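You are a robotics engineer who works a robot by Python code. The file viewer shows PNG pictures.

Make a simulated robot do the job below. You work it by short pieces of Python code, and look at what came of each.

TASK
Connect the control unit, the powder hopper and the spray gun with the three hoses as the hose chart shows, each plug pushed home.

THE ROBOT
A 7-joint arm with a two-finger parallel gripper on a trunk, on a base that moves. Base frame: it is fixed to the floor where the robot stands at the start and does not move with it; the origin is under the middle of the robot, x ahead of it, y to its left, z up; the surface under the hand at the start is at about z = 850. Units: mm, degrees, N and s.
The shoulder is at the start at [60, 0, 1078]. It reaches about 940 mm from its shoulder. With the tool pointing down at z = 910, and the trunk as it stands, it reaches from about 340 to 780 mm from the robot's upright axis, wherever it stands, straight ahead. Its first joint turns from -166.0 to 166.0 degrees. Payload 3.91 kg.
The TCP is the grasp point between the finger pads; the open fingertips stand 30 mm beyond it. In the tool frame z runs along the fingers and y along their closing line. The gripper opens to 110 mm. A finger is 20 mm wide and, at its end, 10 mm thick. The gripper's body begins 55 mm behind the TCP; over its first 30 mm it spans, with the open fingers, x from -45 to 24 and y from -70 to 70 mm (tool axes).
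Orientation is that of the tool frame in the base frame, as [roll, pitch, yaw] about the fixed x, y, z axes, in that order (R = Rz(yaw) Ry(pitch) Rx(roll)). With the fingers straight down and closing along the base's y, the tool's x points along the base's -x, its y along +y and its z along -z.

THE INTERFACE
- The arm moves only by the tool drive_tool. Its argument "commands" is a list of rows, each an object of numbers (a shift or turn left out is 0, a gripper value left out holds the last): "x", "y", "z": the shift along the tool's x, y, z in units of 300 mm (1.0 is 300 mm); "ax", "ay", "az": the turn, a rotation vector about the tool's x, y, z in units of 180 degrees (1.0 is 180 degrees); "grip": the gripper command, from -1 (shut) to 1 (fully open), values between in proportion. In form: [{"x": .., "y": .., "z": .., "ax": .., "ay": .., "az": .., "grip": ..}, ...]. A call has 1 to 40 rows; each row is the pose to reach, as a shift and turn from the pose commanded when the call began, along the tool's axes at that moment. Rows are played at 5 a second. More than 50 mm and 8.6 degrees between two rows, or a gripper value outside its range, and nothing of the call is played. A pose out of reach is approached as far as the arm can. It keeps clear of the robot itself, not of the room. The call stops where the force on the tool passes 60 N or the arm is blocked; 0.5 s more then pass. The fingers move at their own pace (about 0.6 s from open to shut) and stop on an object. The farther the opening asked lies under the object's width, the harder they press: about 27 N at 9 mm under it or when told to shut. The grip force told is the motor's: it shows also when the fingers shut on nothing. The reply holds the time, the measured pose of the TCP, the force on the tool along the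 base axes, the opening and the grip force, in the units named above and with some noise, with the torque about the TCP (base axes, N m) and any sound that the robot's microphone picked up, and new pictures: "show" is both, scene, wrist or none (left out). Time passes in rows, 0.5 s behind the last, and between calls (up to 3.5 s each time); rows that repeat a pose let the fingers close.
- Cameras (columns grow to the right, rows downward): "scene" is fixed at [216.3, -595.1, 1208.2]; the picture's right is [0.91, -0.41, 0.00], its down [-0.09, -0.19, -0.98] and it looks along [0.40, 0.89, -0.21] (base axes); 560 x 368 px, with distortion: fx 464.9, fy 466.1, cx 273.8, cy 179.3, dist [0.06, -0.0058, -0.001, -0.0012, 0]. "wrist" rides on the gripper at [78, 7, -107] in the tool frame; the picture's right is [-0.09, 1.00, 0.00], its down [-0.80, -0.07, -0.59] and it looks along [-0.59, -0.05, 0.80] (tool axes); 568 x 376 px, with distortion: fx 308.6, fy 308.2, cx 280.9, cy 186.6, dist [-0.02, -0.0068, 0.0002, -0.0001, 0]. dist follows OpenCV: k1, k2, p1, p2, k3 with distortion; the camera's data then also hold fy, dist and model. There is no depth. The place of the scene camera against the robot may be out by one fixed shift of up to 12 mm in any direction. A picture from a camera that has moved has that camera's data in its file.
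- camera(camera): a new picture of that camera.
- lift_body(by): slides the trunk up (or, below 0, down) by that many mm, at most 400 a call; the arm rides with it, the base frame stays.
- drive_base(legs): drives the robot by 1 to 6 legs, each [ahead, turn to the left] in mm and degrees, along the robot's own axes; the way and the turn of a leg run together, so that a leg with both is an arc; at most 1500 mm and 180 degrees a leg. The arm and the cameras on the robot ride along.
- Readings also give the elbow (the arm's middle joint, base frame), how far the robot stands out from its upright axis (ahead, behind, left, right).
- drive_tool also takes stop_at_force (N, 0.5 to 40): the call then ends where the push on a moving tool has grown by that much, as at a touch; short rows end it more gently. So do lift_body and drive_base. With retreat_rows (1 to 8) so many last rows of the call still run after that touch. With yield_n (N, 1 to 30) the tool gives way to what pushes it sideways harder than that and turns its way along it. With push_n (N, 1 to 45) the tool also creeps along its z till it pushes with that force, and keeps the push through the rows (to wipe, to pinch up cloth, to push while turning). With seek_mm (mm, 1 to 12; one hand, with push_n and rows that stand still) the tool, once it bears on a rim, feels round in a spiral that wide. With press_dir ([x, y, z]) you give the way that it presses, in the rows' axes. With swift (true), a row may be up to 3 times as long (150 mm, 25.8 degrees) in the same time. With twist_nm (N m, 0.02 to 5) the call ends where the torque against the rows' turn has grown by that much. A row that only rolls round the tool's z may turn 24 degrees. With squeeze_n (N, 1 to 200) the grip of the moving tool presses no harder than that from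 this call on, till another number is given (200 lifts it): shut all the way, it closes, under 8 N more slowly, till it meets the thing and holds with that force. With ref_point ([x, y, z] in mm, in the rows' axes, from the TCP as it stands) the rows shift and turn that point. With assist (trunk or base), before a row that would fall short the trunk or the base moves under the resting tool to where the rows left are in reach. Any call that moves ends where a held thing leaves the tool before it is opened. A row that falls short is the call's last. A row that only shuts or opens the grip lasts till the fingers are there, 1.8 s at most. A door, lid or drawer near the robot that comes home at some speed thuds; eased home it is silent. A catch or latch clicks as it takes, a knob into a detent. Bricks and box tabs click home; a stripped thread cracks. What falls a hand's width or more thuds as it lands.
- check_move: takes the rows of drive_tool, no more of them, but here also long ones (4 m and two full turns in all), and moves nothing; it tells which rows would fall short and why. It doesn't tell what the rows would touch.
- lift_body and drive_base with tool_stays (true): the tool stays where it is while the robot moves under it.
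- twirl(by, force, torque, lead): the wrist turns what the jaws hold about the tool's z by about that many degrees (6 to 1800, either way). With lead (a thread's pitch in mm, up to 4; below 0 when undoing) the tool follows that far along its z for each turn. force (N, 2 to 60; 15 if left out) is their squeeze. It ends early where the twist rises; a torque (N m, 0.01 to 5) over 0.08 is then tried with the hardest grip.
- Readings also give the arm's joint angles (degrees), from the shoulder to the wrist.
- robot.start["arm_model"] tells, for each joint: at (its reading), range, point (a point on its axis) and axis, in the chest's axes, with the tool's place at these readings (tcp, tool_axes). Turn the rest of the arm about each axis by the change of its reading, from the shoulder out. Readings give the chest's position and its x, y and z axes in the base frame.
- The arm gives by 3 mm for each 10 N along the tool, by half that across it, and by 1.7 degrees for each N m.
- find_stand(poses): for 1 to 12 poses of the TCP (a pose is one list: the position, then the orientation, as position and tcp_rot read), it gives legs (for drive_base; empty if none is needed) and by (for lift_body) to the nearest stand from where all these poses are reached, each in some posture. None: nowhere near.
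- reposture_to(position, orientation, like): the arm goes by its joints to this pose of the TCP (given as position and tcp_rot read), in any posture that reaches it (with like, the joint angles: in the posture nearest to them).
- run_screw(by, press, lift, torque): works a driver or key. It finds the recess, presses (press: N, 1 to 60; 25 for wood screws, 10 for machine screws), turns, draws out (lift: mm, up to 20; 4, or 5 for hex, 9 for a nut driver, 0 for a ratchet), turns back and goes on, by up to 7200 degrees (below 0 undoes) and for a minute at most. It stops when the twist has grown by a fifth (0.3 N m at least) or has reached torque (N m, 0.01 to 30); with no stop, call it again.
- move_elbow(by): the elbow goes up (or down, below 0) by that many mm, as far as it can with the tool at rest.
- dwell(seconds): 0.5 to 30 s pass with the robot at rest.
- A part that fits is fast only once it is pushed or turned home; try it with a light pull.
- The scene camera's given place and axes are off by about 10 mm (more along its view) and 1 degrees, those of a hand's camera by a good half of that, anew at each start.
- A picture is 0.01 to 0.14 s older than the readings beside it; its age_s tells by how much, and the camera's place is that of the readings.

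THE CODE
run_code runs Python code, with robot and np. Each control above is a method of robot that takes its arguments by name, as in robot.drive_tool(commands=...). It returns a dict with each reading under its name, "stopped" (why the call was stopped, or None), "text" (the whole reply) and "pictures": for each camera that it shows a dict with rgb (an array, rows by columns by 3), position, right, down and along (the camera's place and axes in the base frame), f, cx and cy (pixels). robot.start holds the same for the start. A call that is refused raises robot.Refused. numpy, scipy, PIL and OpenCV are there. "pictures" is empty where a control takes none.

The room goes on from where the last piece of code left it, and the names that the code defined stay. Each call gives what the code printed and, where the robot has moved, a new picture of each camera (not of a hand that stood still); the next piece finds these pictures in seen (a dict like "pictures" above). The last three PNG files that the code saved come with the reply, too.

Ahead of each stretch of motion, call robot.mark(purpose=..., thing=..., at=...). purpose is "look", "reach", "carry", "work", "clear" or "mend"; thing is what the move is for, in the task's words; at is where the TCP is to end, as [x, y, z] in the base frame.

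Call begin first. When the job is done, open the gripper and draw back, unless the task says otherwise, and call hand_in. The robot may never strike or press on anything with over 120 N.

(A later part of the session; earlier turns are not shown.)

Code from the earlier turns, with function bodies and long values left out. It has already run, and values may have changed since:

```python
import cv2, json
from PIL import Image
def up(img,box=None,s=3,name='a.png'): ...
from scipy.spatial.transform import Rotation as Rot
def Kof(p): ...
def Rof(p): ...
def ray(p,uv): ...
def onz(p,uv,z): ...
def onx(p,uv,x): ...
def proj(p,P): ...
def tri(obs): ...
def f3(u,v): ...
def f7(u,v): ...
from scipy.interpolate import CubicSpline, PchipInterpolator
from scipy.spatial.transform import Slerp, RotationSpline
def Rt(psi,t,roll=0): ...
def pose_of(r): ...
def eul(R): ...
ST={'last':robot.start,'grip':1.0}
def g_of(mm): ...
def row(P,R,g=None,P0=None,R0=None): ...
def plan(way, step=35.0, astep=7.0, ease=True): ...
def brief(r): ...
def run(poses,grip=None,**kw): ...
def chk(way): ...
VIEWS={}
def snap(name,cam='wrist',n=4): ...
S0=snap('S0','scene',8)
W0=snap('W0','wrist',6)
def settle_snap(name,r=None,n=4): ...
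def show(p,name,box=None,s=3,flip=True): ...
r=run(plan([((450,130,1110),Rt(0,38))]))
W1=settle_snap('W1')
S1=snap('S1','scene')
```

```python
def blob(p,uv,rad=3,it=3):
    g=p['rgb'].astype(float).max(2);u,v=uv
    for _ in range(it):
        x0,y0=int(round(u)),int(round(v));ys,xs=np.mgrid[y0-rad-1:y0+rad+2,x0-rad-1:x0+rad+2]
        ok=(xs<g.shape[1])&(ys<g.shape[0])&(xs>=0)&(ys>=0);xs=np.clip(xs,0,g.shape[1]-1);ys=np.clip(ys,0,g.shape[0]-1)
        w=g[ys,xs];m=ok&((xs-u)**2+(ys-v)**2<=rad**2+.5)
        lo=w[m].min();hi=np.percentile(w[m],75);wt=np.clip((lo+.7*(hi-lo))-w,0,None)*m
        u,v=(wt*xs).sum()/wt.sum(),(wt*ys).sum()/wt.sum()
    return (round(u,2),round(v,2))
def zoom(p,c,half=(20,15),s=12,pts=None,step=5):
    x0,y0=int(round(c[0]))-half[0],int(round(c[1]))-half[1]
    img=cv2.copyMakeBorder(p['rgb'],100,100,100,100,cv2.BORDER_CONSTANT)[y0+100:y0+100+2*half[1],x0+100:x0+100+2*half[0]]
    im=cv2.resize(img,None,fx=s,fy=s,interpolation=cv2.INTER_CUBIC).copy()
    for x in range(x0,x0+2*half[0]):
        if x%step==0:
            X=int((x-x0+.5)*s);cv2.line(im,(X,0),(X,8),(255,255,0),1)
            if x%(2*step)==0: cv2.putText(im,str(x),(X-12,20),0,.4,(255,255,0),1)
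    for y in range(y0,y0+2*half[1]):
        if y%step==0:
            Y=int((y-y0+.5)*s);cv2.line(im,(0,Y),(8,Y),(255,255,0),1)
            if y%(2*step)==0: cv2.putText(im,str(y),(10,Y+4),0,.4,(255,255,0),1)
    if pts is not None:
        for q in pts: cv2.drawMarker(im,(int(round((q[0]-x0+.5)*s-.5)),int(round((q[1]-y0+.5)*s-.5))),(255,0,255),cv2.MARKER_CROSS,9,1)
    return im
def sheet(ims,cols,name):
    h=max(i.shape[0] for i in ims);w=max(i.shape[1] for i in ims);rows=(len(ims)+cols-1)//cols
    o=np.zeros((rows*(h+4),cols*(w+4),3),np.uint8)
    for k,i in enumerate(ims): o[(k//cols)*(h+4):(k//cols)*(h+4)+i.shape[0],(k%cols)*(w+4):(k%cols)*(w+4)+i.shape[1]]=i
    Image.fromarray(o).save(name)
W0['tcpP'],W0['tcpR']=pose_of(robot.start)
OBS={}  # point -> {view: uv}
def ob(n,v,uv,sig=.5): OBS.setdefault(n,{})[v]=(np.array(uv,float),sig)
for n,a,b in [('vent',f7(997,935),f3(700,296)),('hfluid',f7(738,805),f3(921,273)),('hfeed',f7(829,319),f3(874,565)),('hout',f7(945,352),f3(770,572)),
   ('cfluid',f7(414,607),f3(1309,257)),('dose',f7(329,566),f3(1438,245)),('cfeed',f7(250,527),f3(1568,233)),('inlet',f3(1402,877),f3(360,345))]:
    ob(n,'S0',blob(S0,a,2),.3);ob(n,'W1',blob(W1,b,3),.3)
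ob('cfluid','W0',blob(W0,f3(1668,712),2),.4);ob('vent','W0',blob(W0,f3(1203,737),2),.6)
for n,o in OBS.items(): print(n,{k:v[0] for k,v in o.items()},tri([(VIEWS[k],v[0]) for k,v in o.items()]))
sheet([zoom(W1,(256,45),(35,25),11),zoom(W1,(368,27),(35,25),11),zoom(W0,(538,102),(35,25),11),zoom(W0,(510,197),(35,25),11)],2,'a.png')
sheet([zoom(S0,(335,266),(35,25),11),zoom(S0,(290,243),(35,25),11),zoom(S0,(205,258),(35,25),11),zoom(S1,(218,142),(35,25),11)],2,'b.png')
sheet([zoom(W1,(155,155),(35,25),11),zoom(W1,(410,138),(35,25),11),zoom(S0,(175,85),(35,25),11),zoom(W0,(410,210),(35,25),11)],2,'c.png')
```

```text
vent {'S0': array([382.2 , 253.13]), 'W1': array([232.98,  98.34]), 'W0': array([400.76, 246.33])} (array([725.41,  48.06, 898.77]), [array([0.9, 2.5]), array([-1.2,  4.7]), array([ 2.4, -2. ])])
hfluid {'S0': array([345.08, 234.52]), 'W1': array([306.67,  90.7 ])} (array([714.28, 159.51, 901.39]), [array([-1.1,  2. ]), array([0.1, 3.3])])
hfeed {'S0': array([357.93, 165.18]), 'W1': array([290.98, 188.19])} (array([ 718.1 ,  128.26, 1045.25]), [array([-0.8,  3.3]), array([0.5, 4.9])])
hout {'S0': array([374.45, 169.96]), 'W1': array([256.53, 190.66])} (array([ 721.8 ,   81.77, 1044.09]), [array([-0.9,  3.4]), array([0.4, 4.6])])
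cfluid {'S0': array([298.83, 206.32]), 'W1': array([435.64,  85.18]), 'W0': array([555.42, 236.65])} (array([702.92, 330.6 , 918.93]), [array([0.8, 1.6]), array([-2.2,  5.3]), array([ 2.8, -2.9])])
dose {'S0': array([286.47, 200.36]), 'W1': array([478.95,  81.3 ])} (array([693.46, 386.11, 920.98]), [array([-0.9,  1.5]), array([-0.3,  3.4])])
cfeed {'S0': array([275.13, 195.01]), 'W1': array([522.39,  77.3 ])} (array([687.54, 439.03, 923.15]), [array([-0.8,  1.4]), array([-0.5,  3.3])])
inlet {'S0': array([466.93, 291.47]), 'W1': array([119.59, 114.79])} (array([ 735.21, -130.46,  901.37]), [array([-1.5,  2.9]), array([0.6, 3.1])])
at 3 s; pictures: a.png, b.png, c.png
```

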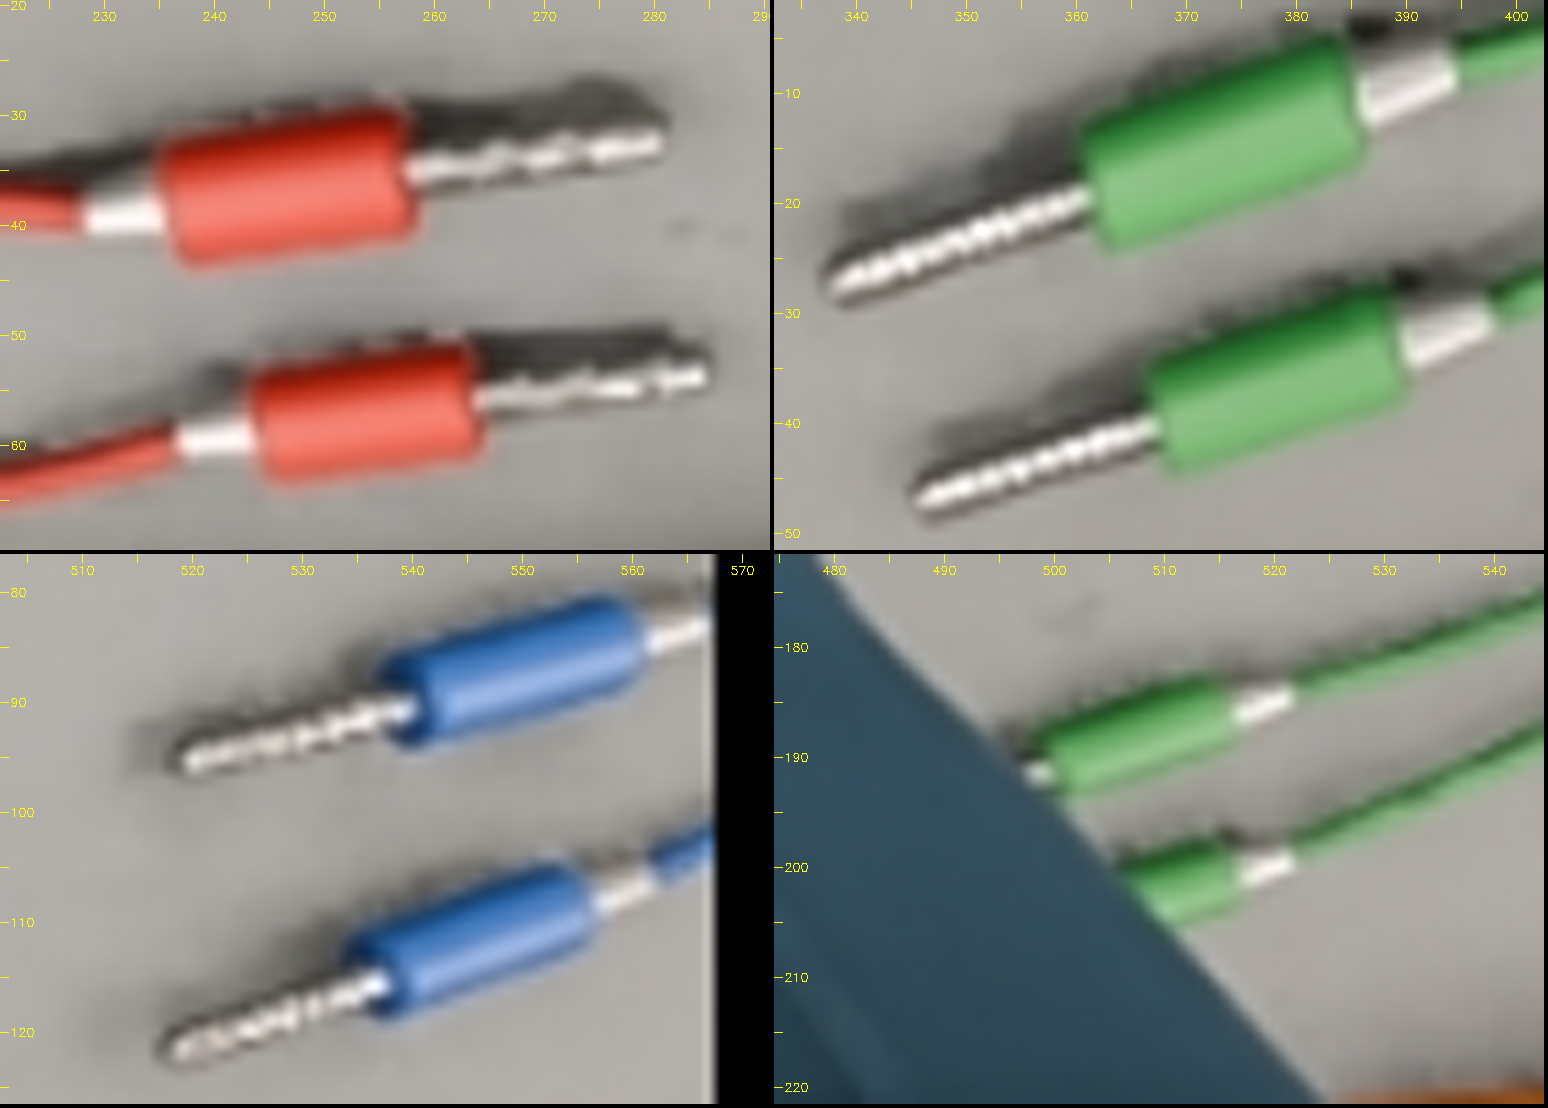

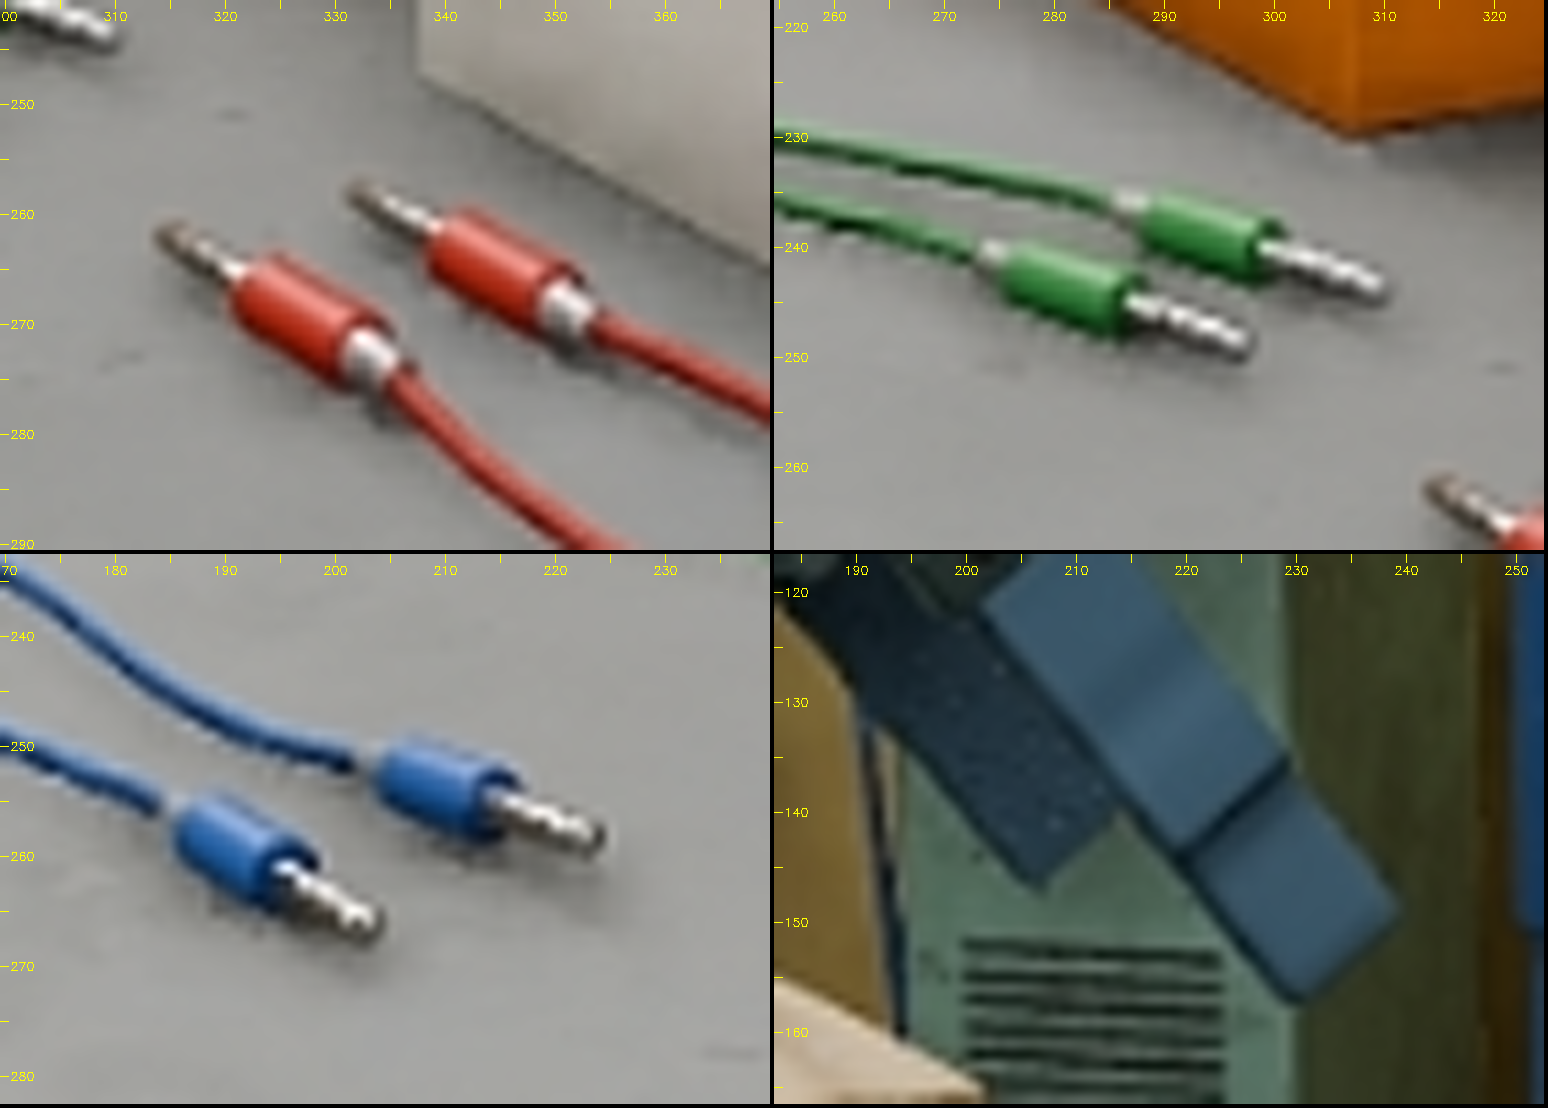

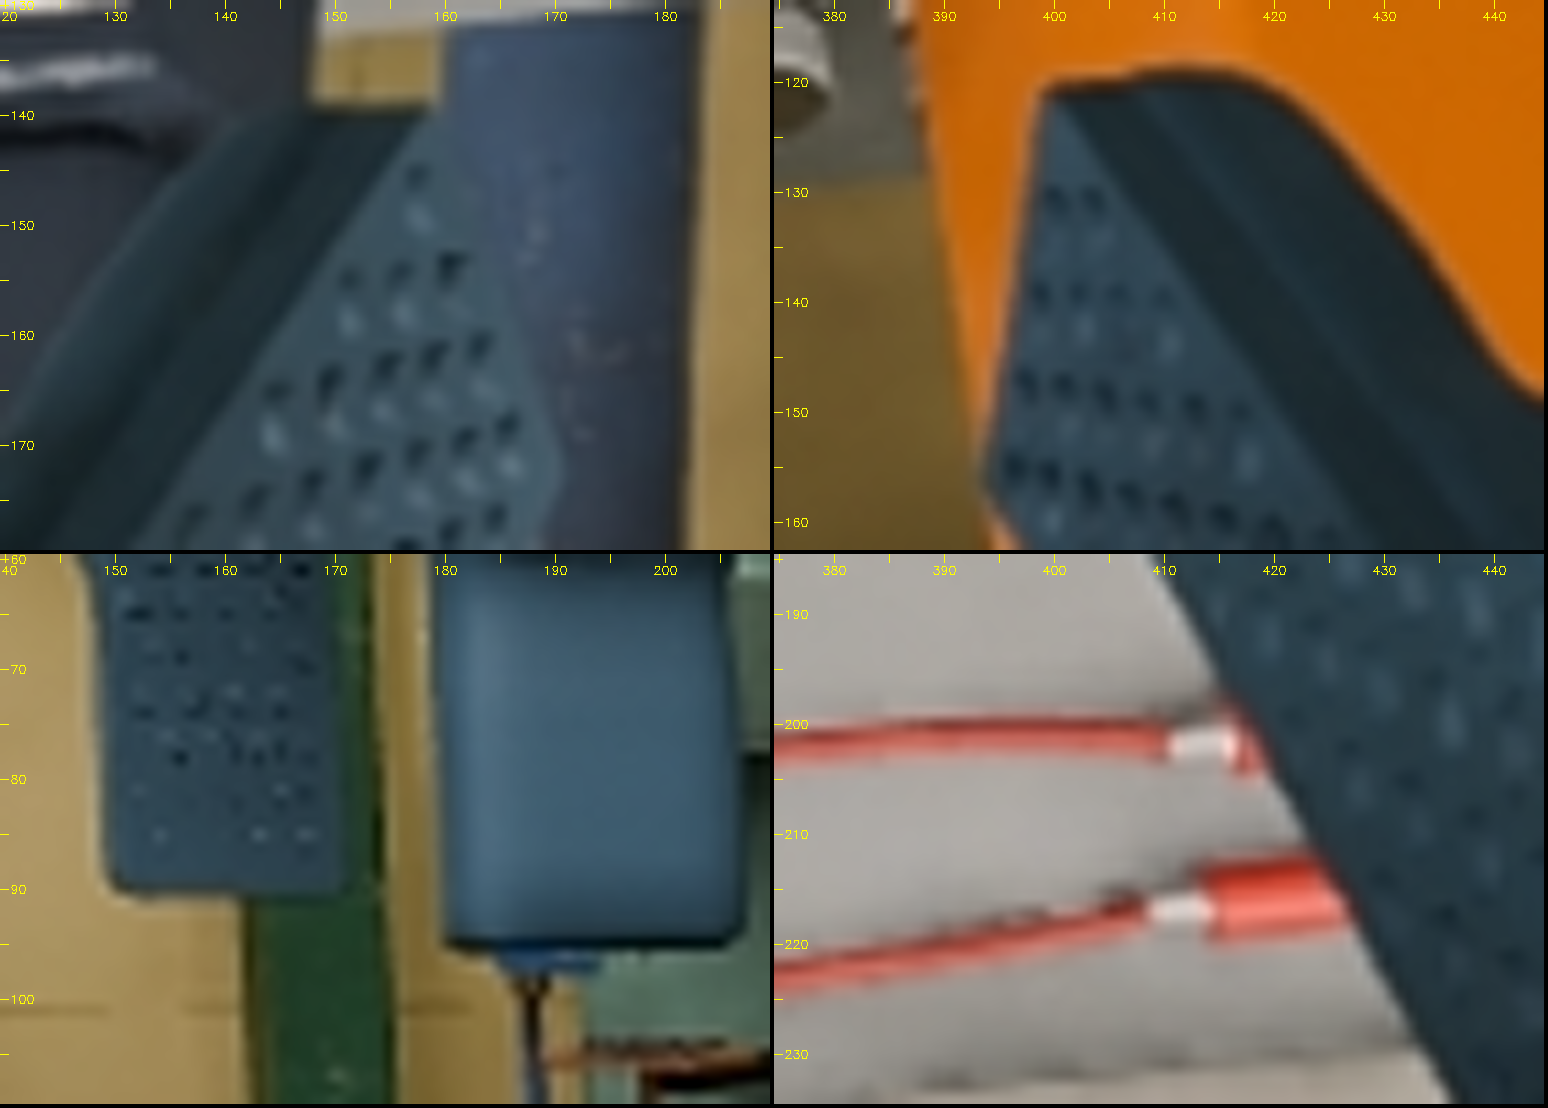

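```python
from scipy.optimize import least_squares
for n,v,uv in [('r1t','W1',(281.3,31.8)),('r1c','W1',(228.2,38.8)),('r2t','W1',(285.4,53)),('r2c','W1',(236.7,59.4)),('g1t','W1',(337.2,27.3)),('g1c','W1',(394.4,7.6)),('g2t','W1',(345.2,46.9)),('g2c','W1',(397.8,29.8)),
 ('r1t','S0',(314.5,261.7)),('r1c','S0',(335.3,274.5)),('r2t','S0',(331.8,257.9)),('r2c','S0',(353.5,269.8)),('g1t','S0',(297.6,248.9)),('g1c','S0',(273,240.6)),('g2t','S0',(309.8,243.8)),('g2c','S0',(285.3,235.8)),
 ('b1t','S0',(203.3,266.3)),('b2t','S0',(223.7,258.4)),('b2c','S0',(201.6,251.5)),('b1t','W0',(518.5,95.4)),('b2t','W0',(517.5,121.5)),('b2c','W0',(562,105.4)),('g1c','W0',(521.7,184.2)),('g2c','W0',(521.7,199)),('r1c','W0',(410.5,201.4)),('r2c','W0',(408.5,216.8)),
 ('hopR','S0',f7(1065,1102)),('hopR','W0',f3(1152,704)),('hopR','W1',f3(653,242)),('hopL','S0',f7(688,897)),('hopL','W1',f3(968,208)),('ctlR','S0',(307,230.5)),('ctlR','W1',f3(1221,182)),
 ('plA','S0',f3(1313,908)),('plA','W1',f3(453,264)),('plB','S0',f3(1480,999)),('plB','W1',f3(280,283)),('plA','W0',f3(1000,714)),('plB','W0',f3(862,725))]:
    ob(n,v,uv,.6 if n[0] in 'rgb' else .9)
# nominal hand-eye
def he_nom(p): return p['tcpR'].T@(p['position']-p['tcpP']), p['tcpR'].T@Rof(p)
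print(he_nom(W0),he_nom(W1))
HT=(he_nom(W0)[0]+he_nom(W1)[0])/2;HR=Rot.from_matrix([he_nom(W0)[1],he_nom(W1)[1]]).mean().as_matrix()
CAL={'w':np.zeros(6),'s':np.zeros(6)}
def mk(p,pos,R):
    q=dict(p);q['position']=pos;q['right'],q['down'],q['along']=R.T;return q
def cam(v,w=None,s=None,dv=None):
    p=VIEWS[v] if isinstance(v,str) else v
    w=CAL['w'] if w is None else w;s=CAL['s'] if s is None else s
    if p['f']>400: return mk(p,p['position']+s[:3],Rot.from_rotvec(np.radians(s[3:])).as_matrix()@Rof(p))
    R=Rof(p);Rtool=R@HR.T
    pos=p['position']+Rtool@w[:3];R=Rtool@Rot.from_rotvec(np.radians(w[3:])).as_matrix()@HR
    if dv is not None: pos=pos+dv[:3];R=Rot.from_rotvec(np.radians(dv[3:])).as_matrix()@R
    return mk(p,pos,R)
def toolcam(w=None):
    w=CAL['w'] if w is None else w
    return mk(W0,HT+w[:3],Rot.from_rotvec(np.radians(w[3:])).as_matrix()@HR)
FING=[((10,-55,30),(158.8,139.2)),((-10,-55,30),(170.8,172.8)),((10,55,30),(399,120.3)),((-10,55,30),(393.3,156.3))]
SF=[(W0,(10,55,30),(149.3,90.5),1.),(W0,(-10,55,30),(170.7,90.7),1.),(W1,(10,55,30),(206.5,147.3),.8),(W1,(10,-57,30),(229.6,157.8),1.2),(W1,(-10,-61,30),(239.3,149.3),1.2)]
PT={}
def ba(verbose=True,fsig=1.5):
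    names=[n for n in OBS if len(OBS[n])>1];vs=sorted({v for n in names for v in OBS[n]});wv=[v for v in vs if v[0]=='W']
    X0=[PT[n] if n in PT else tri([(cam(v),o[0]) for v,o in OBS[n].items()])[0] for n in names]
    x0=np.r_[CAL['w'],CAL['s'],np.zeros(6*len(wv)),np.ravel(X0)]
    idx={v:[i for i,n in enumerate(names) if v in OBS[n]] for v in vs}
    def res(x,det=False):
        w,s=x[:6],x[6:12];dv=x[12:12+6*len(wv)].reshape(-1,6);X=x[12+6*len(wv):].reshape(-1,3);out=[];D={}
        for v in vs:
            c=cam(v,w,s,dv[wv.index(v)] if v in wv else None)
            e=proj(c,X[idx[v]])-np.array([OBS[names[i]][v][0] for i in idx[v]])
            D[v]={names[i]:np.round(k,1).tolist() for i,k in zip(idx[v],e)}
            out.append((e/np.array([OBS[names[i]][v][1] for i in idx[v]])[:,None]).ravel())
        e=proj(toolcam(w),[f[0] for f in FING])-np.array([f[1] for f in FING]);D['fing']=np.round(e,1).tolist();out.append(e.ravel()/fsig)
        e=proj(cam('S0',w,s),[a['tcpP']+a['tcpR']@np.array(b) for a,b,_,_ in SF])-np.array([f[2] for f in SF]);D['sf']=np.round(e,1).tolist();out.append((e/np.array([f[3] for f in SF])[:,None]).ravel())
        out+= [w/np.array([4,4,4,.5,.5,.5]),s/np.array([10,10,10,.9,.9,.9]),(dv/np.array([.4,.4,.4,.08,.08,.08])).ravel()]
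        return D if det else np.concatenate(out)
    o=least_squares(res,x0,loss='soft_l1',f_scale=2.,x_scale='jac')
    x=o.x;CAL['w'],CAL['s']=x[:6],x[6:12];X=x[12+6*len(wv):].reshape(-1,3)
    sd=np.sqrt(np.diag(np.linalg.inv(o.jac.T@o.jac)))
    print('cost',o.cost,'w',CAL['w'],sd[:6],'s',CAL['s'],sd[6:12])
    for i,n in enumerate(names):
        PT[n]=X[i]
        if verbose: print(n,X[i],sd[12+6*len(wv):].reshape(-1,3)[i])
    if verbose:
        for k,v in res(x,True).items(): print(k,v)
ba()
```

```text
(array([  76.1,    5. , -108.8]), array([[-0.09, -0.8 , -0.59],
       [ 1.  , -0.07, -0.05],
       [-0.  , -0.59,  0.8 ]])) (array([  76.88,    5.52, -105.55]), array([[-0.09, -0.8 , -0.59],
       [ 1.  , -0.07, -0.05],
       [ 0.  , -0.59,  0.81]]))
cost 14.87744321558074 w [-3.88  3.13  8.09  0.26 -0.29 -0.1 ] [0.9  0.69 0.94 0.23 0.34 0.16] s [ 5.44  9.03 -6.07 -0.6   0.3  -0.94] [2.22 3.55 1.78 0.2  0.32 0.22]
vent [741.13  49.82 886.06] [2.39 1.47 2.6 ]
hfluid [736.12 161.74 886.55] [2.54 1.69 2.44]
hfeed [ 737.72  129.68 1034.29] [2.2  1.23 1.98]
hout [ 739.84   81.91 1033.87] [2.11 1.19 2.08]
cfluid [728.24 344.62 899.21] [3.2  2.89 2.44]
dose [725.95 404.36 899.4 ] [3.64 3.65 2.56]
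cfeed [723.24 463.7  899.47] [4.11 4.65 2.74]
inlet [ 748.62 -133.75  892.33] [2.47 1.66 3.08]
r1t [648.16 131.69 855.47] [2.38 1.62 2.35]
r1c [650.83  63.92 856.01] [2.24 1.5  2.33]
r2t [688.53 134.51 854.99] [2.59 1.74 2.54]
r2c [691.11  66.35 856.26] [2.43 1.58 2.55]
g1t [648.4  200.89 856.46] [2.54 1.88 2.4 ]
g1c [623.19 263.7  858.37] [2.56 2.25 2.39]
g2t [685.16 215.33 856.62] [2.8  2.06 2.56]
g2c [659.68 277.82 858.26] [2.82 2.46 2.52]
b1t [448.55 195.95 857.76] [2.06 3.09 2.52]
b2t [491.91 207.75 860.92] [2.25 3.16 2.58]
b2c [470.11 274.05 855.78] [2.36 3.83 2.81]
hopR [744.07  24.5  849.63] [2.99 1.83 3.14]
hopL [737.91 188.19 849.73] [3.56 2.38 3.16]
ctlR [734.68 313.74 849.1 ] [4.26 3.4  3.44]
plA [744.34 -83.61 851.58] [2.88 1.78 3.31]
plB [ 747.31 -182.5   852.06] [2.92 1.87 3.61]
S0 {'vent': [0.1, 0.0], 'hfluid': [-0.0, 0.0], 'hfeed': [-0.0, 0.2], 'hout': [-0.0, 0.1], 'cfluid': [-0.1, 0.1], 'dose': [-0.0, 0.0], 'cfeed': [-0.0, 0.0], 'inlet': [0.1, -0.2], 'r1t': [0.2, -0.2], 'r1c': [-0.0, 0.0], 'r2t': [0.1, -0.2], 'r2c': [-0.1, 0.1], 'g1t': [-0.0, 0.1], 'g1c': [0.2, -0.4], 'g2t': [-0.0, 0.1], 'g2c': [0.2, -0.0], 'b1t': [-0.1, 0.0], 'b2t': [-0.3, 0.1], 'b2c': [0.6, -0.2], 'hopR': [-0.0, 0.1], 'hopL': [0.2, -0.4], 'ctlR': [0.2, -0.4], 'plA': [-0.2, 0.3], 'plB': [-0.4, 0.8]}
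W0 {'vent': [0.4, -0.7], 'cfluid': [-0.1, -0.0], 'r1c': [0.1, 0.3], 'r2c': [0.1, 0.2], 'g1c': [-0.2, -0.2], 'g2c': [0.1, -0.3], 'b1t': [-0.0, 0.1], 'b2t': [-0.0, 0.3], 'b2c': [0.0, -0.5], 'hopR': [0.1, 0.1], 'plA': [0.1, 0.6], 'plB': [0.3, 0.7]}
W1 {'vent': [-0.0, 0.1], 'hfluid': [0.0, 0.0], 'hfeed': [0.0, 0.1], 'hout': [0.0, 0.1], 'cfluid': [0.0, 0.1], 'dose': [0.0, 0.0], 'cfeed': [0.0, 0.0], 'inlet': [-0.0, -0.2], 'r1t': [-0.0, -0.1], 'r1c': [-0.1, -0.1], 'r2t': [-0.0, -0.1], 'r2c': [-0.1, -0.0], 'g1t': [0.0, 0.0], 'g1c': [0.1, -0.1], 'g2t': [0.0, 0.0], 'g2c': [0.0, 0.1], 'hopR': [-0.1, -0.1], 'hopL': [-0.0, -0.3], 'ctlR': [-0.0, -0.3], 'plA': [-0.1, -0.1], 'plB': [-0.1, 0.5]}
fing [[0.7, -1.2], [1.3, 0.3], [-1.1, -0.9], [-1.0, 1.1]]
sf [[0.7, 0.6], [-0.5, 0.2], [-0.3, -0.8], [-1.1, -1.2], [-0.3, -1.1]]
at 3 s; pictures: none, as the robot has not moved
```

```python
for i in range(5):
    p=robot.camera(camera='wrist')['pictures']['wrist'];print(p['position'],np.round(p['along'],4).tolist(),np.round(p['right'],4).tolist())
r=robot.dwell(seconds=0.5);print(r['text'])
p=robot.camera(camera='wrist')['pictures']['wrist'];print(p['position'],np.round(p['along'],4).tolist())
```

```text
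[ 322.1  136.5 1145.9] [0.9618, -0.0528, -0.2685] [0.0695, 0.9962, 0.0533]
[ 322.1  136.5 1145.9] [0.9618, -0.0528, -0.2685] [0.0695, 0.9962, 0.0533]
[ 322.1  136.5 1145.9] [0.9618, -0.0528, -0.2685] [0.0695, 0.9962, 0.0533]
[ 322.1  136.5 1145.9] [0.9618, -0.0528, -0.2685] [0.0695, 0.9962, 0.0533]
[ 322.1  136.5 1145.9] [0.9618, -0.0528, -0.2685] [0.0695, 0.9962, 0.0533]
time_s: 3.4
position: [448.8, 130.1, 1110.5]
tcp_rot: [180.0, 38.2, 180.0]
ft_force: [-0.1, 0.2, 0.3]
mean force: [-0.23, 0.18, -0.11]
wrist_torque: [0.01, 0.01, 0.0]
opening: 110.1
gripper_force: 0.1
joint angles: [12.1, -8.0, 35.8, 134.8, -32.9, 19.5, 53.0]
elbow: [41.6, 27.0, 1458.5]
trunk travel left (down, up): [-523.0, 87.0]
robot x, y, heading: [-3.7, -1.2, 0.1]
stands out: [475.0, 250.0, 258.0, 258.0]
chest position: [-0.1, -0.2, 1077.6]
chest axes: [[1.0, 0.0, 0.0001], [0.0, 1.0, -0.0001], [-0.0001, 0.0001, 1.0]]
[ 323.3  135.8 1147. ] [0.9617, -0.054, -0.2686]
at 3 s; pictures: scene, wrist
```

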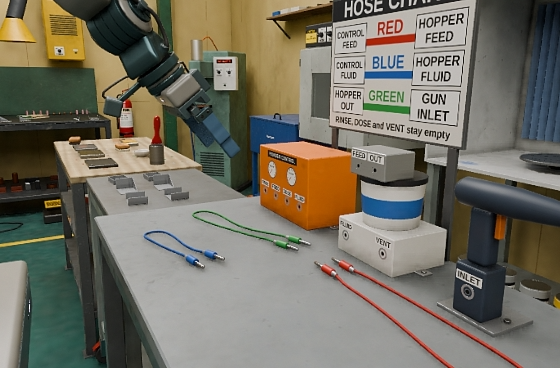

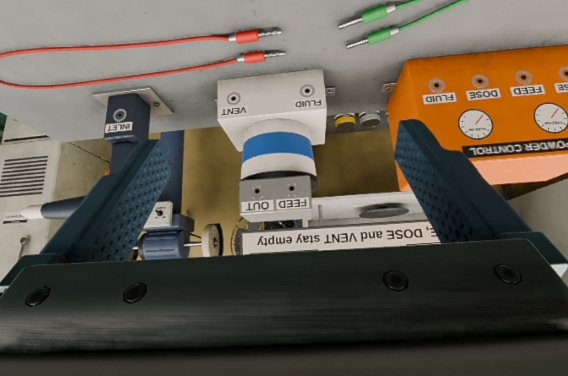

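```python
Sc=cam('S0');Wc=cam('W1')
def T(a,b): 
    X,e=tri([(Sc,a),(Wc,b)]);return X,e
print('base top R',T(f7(1082,850),f3(654,357)))
print('base top L',T(f7(694,672),f3(980,325)))
print('head bot R',T(f7(1012,435),f3(720,541)))
print('head top R',T(f7(1022,247),f3(720,648)))
print('head top L',T(f7(785,192),f3(935,633)))
print('base back R',T(f3(1339,688),f3(712,452)))
# bucket: silhouettes
for nm,uv in [('bot front',f3(840,357)),('band low',f3(828,396)),('band top',f3(830,458)),('lid',f3(835,512))]:
    o,d=ray(Wc,uv);print(nm,[ (o+d*(x-o[0])/d[0]).round() for x in (745,755,765)])
def onplane(p,uv,P0,n):
    o,d=ray(p,uv);return o+d*np.dot(np.array(P0)-o,n)/np.dot(d,n)
nrm=np.array([np.cos(np.radians(2.45)),np.sin(np.radians(2.45)),0])
print('ctl top',onplane(Sc,f7(478,277),PT['cfluid'],nrm),onplane(Sc,f7(143,178),PT['cfluid'],nrm))
print('gun',[onplane(Sc,f3(*q),PT['inlet'],nrm).round() for q in [(1372,780),(1462,812),(1365,570),(1420,532)]])
print('chart bottom', T(f3(1388,443),f3(727,700)))
# overlay a bucket model
def draw(p,segs,name,box=None,s=3,col=(255,0,255)):
    img=p['rgb'];b=box or (0,0,img.shape[1],img.shape[0])
    im=cv2.resize(img[b[1]:b[3],b[0]:b[2]],None,fx=s,fy=s,interpolation=cv2.INTER_CUBIC).copy()
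    for sg in segs:
        uv=(proj(p,np.array(sg))-np.array(b[:2])+.5)*s-.5
        cv2.polylines(im,[np.round(uv*16).astype(np.int32)],False,col,1,cv2.LINE_AA,4)
    if name: Image.fromarray(im).save(name)
    return im
def circ(c,r,n=40):
    a=np.linspace(0,2*np.pi,n);return np.array(c)+np.stack([r*np.cos(a),r*np.sin(a),0*a],1)
segs=[circ((803,108,915),55),circ((803,108,1015),62)]
a=draw(Sc,segs,None,(320,130,460,290),5);b=draw(Wc,segs,None,(200,60,340,220),5);sheet([a,b],2,'a.png')
def boxseg(x,y,z,P,R):
    c=lambda i,j,k:P+R@np.array([x[i],y[j],z[k]])
    return [[c(0,j,k),c(1,j,k)] for j in(0,1) for k in(0,1)]+[[c(i,0,k),c(i,1,k)] for i in(0,1) for k in(0,1)]+[[c(i,j,0),c(i,j,1)] for i in(0,1) for j in(0,1)]
P,R=W1['tcpP'],W1['tcpR']
draw(cam(S1),boxseg((-24,24),(-60,60),(-80,-55),P,R)+boxseg((-45,24),(-35,35),(-115,-80),P,R)+boxseg((-10,10),(-65,-55),(0,30),P,R),'b.png',(70,0,260,170),7)
```

```text
base top R (array([745.51,  25.37, 916.12]), [array([-0.2,  0.3]), array([0.1, 0.5])])
base top L (array([736.51, 188.13, 918.13]), [array([-0.2,  0.4]), array([0. , 0.7])])
head bot R (array([ 743.58,   58.1 , 1016.06]), [array([-0.1,  0.4]), array([0.1, 0.5])])
head top R (array([ 743.2 ,   57.32, 1065.72]), [array([ 0.1, -0.4]), array([-0. , -0.5])])
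head top L (array([ 739.98,  155.24, 1065.91]), [array([ 0. , -0.1]), array([-0. , -0.2])])
base back R (array([869.06,  29.05, 918.95]), [array([-0.2,  0.6]), array([0.1, 0.6])])
bot front [array([745., 119., 924.]), array([755., 119., 919.]), array([765., 118., 913.])]
band low [array([745., 112., 944.]), array([755., 112., 940.]), array([765., 111., 935.])]
band top [array([745., 112., 977.]), array([755., 111., 973.]), array([765., 110., 969.])]
lid [array([ 745.,  113., 1004.]), array([ 755.,  112., 1001.]), array([765., 112., 998.])]
ctl top [ 729.82  307.59 1018.12] [ 719.44  550.1  1018.1 ]
gun [array([ 748., -112.,  933.]), array([ 750., -162.,  936.]), array([ 747.,  -97., 1037.]), array([ 748., -126., 1061.])]
chart bottom (array([ 894.44,   31.14, 1071.4 ]), [array([-0. ,  0.1]), array([0. , 0.1])])
at 3 s; pictures: a.png, b.png
```

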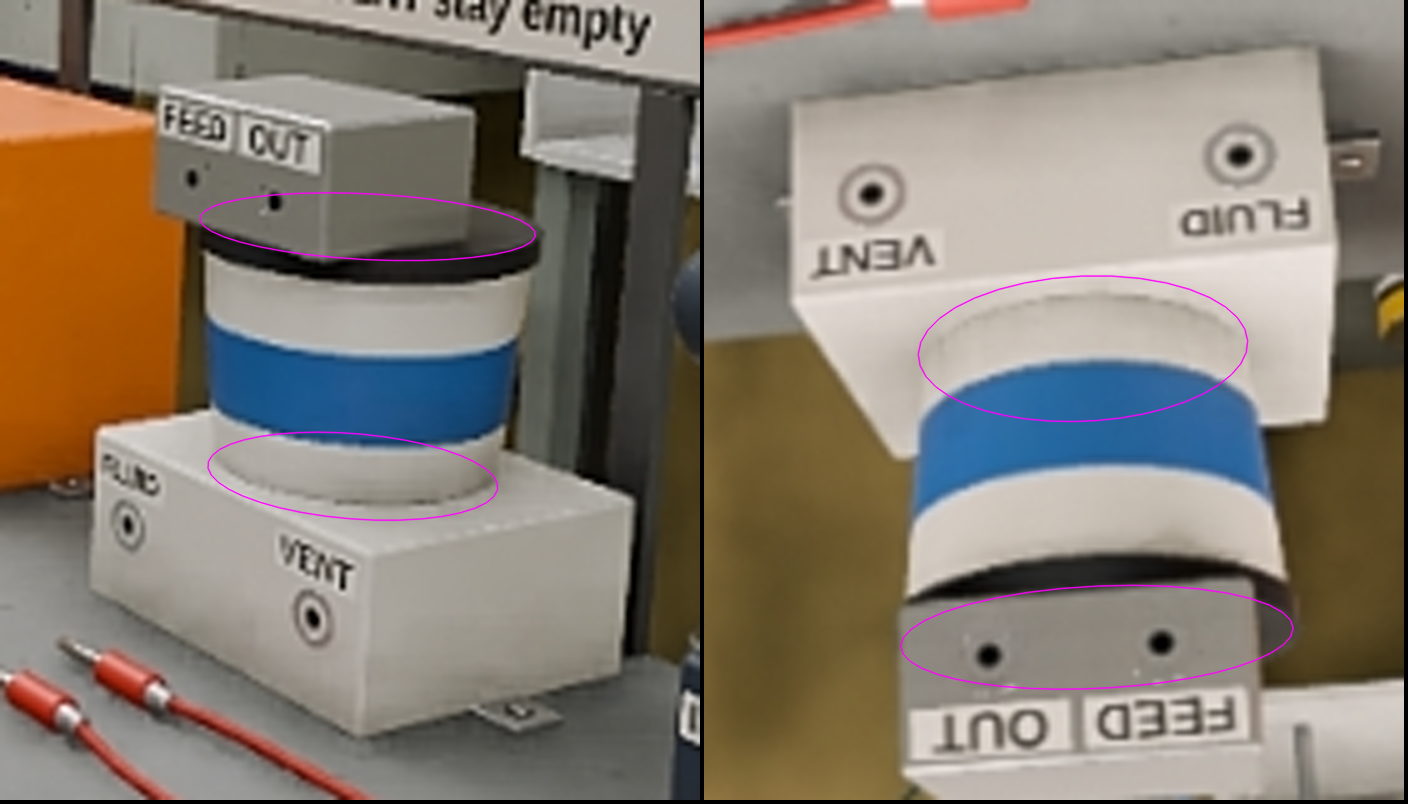

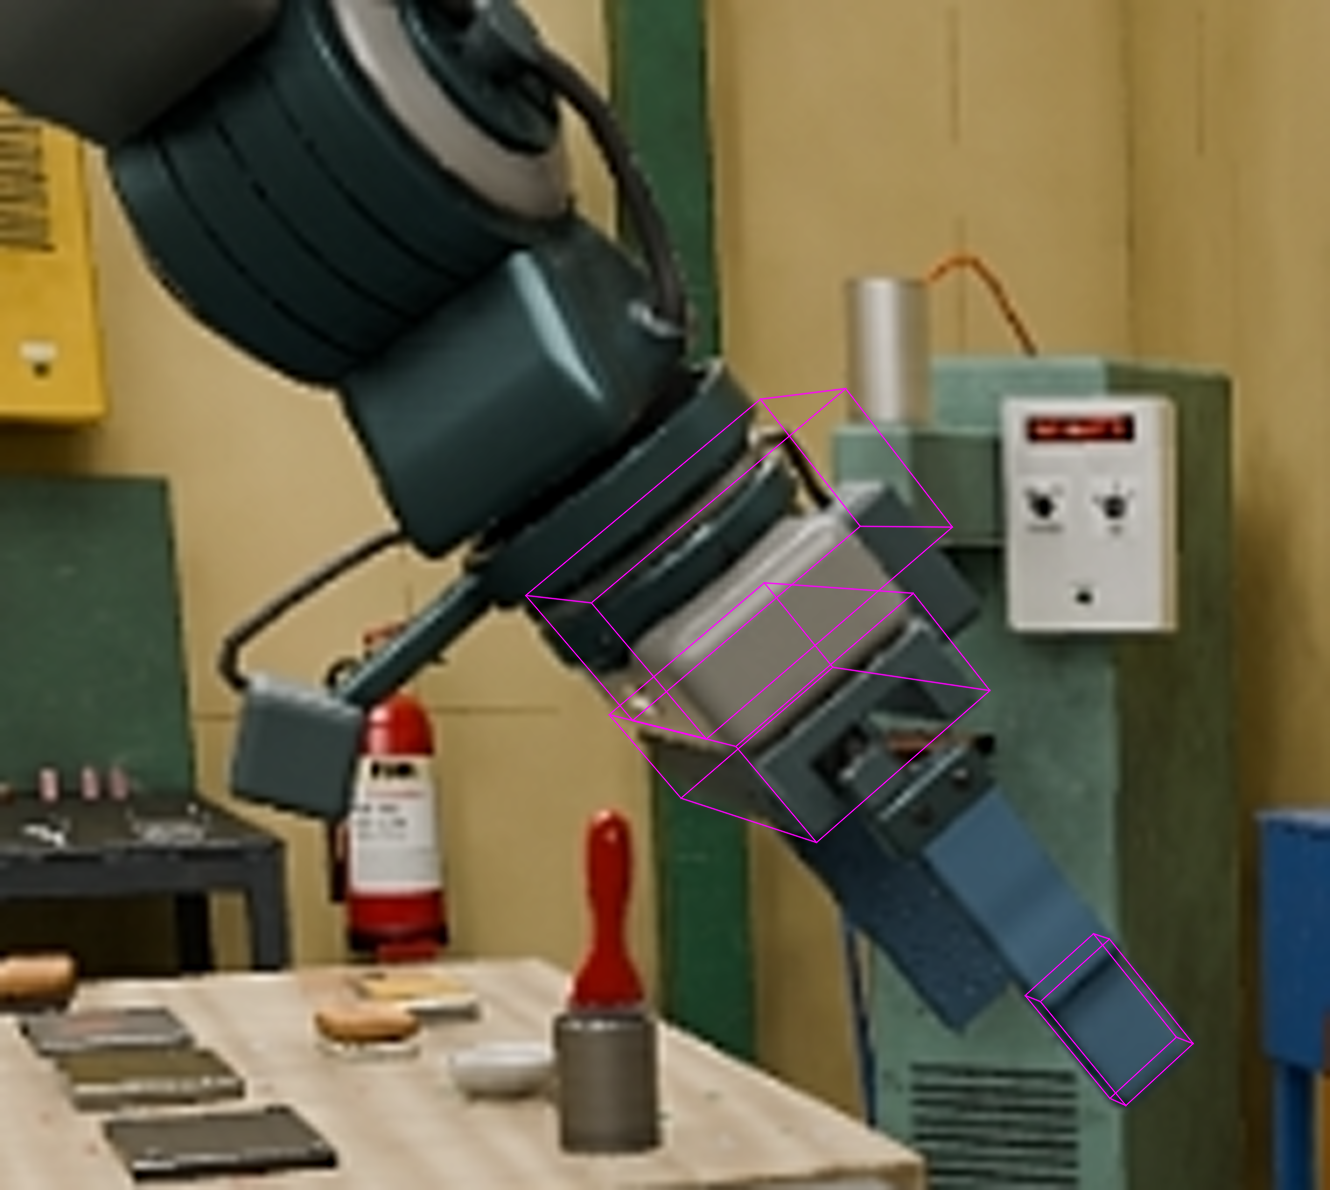

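```python
TILT=27.;ZT=850.
def dirv(psi): return np.array([np.cos(np.radians(psi)),np.sin(np.radians(psi)),0])
def grasp_pose(F,psi,clear=1.5,back=23.,roll=0,t=None):
    t=TILT if t is None else t
    R=Rt(psi,t);low=np.array([F[0],F[1],ZT+clear])-back*dirv(psi)
    P=low-R@np.array([10,0,30.])
    if roll:
        Q=Rot.from_rotvec(dirv(psi)*np.radians(roll)).as_matrix();c=np.array([F[0],F[1],ZT+7]);P=c+Q@(P-c);R=Q@R
    return P,R
a=PT['b2t']-PT['b2c'];psi=np.degrees(np.arctan2(a[1],a[0]));F=PT['b2t']-30*dirv(psi)
Pg,Rg=grasp_pose(F,psi);print(psi,F,Pg)
robot.mark(purpose='reach',thing='blue hose plug',at=Pg.tolist())
r=run(plan([(Pg+[0,0,55],Rg)]),grip=g_of(36))
W2=settle_snap('W2');S2=snap('S2','scene')
show(W2,'a.png')
print(W2['position']-W2['tcpR']@HT, ST['P'])
```

```text
-71.79704091061753 [482.54 236.24 860.92] [473.88 262.57 882.77]
stopped None | pos [474.3, 262.0, 939.6] rot [-179.9, 27.2, 108.3] F [-0.3, 0.1, 0.0] T [0.01, 0.02, 0.0] open 35.8 gf 0.1 q [-14.3, 43.6, 39.1, 101.1, -52.9, 71.3, 150.9]
   > joints allow a turn about the tool's z of: [110.0, -330.0]
[475.67 261.59 938.95] [473.88 262.57 937.77]
at 7 s; pictures: scene, wrist, a.png
```

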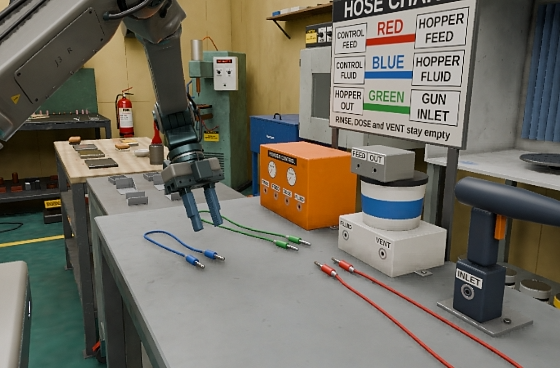

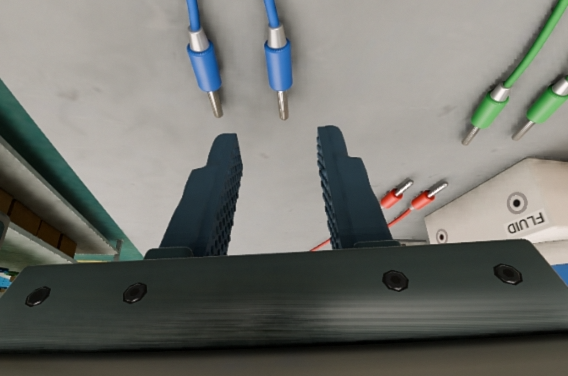

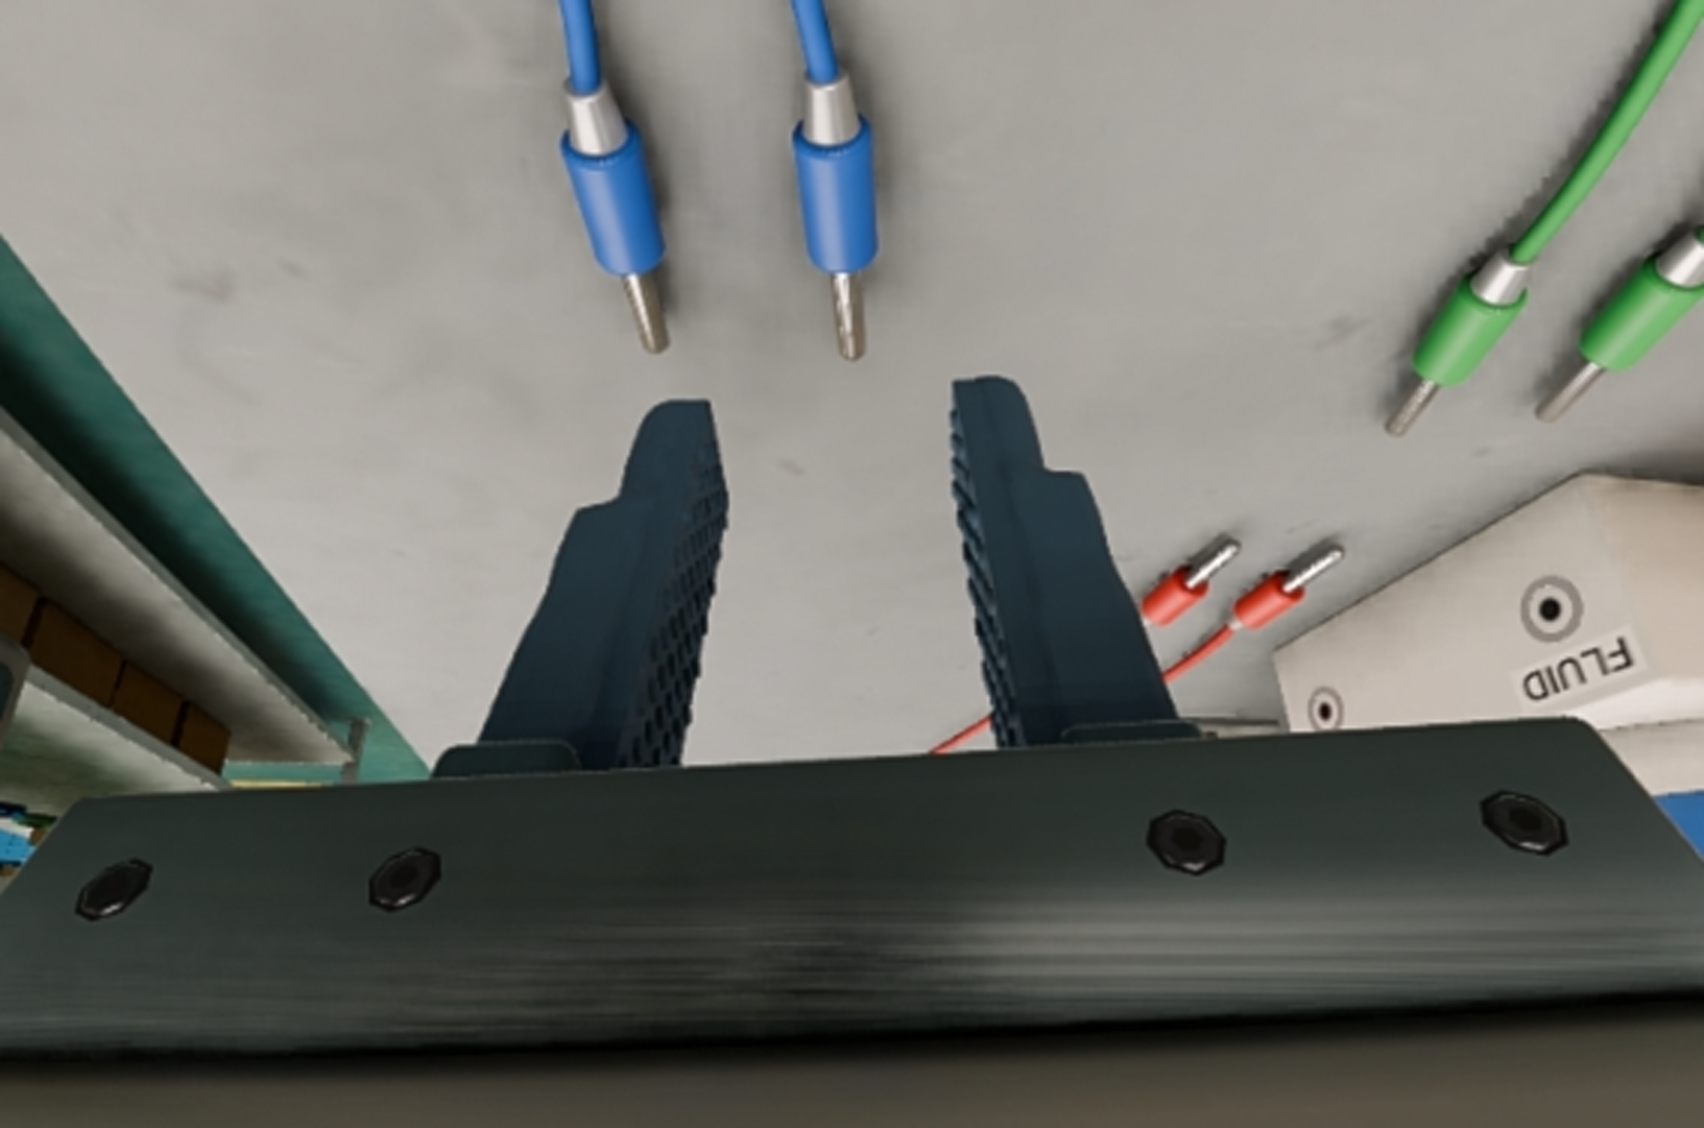

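```python
sheet([zoom(W2,(278,72),(35,55),8),zoom(W2,(205,72),(35,55),8),zoom(W2,(510,112),(55,40),8),zoom(W2,(420,195),(40,25),10)],2,'a.png')
sheet([zoom(W2,(232,150),(30,25),11),zoom(W2,(325,142),(30,25),11),zoom(S2,(207,215),(30,25),11)],2,'b.png')
ob('hfluid','W2',blob(W2,f3(1550,608),4),.3);ob('vent','W2',blob(W2,f3(1324,711),2),.4)
print(OBS['hfluid'],proj(cam('W2'),[PT[k] for k in('hfluid','vent','b2t','b2c','b1t','g1t','g1c','g2t','r1t','r2t','r2c','hopL','hopR')]))
```

```text
{'S0': (array([345.08, 234.52]), 0.3), 'W1': (array([306.67,  90.7 ]), 0.3), 'W2': (array([516.24, 202.71]), 0.3)} [[516.98 201.11]
 [441.92 235.45]
 [279.6  117.3 ]
 [266.98  17.05]
 [213.52 116.7 ]
 [463.01 142.25]
 [504.32  84.8 ]
 [513.22 137.53]
 [412.01 179.32]
 [447.22 180.74]
 [410.55 206.69]
 [528.92 154.23]
 [424.57 215.72]]
at 7 s; pictures: a.png, b.png
```

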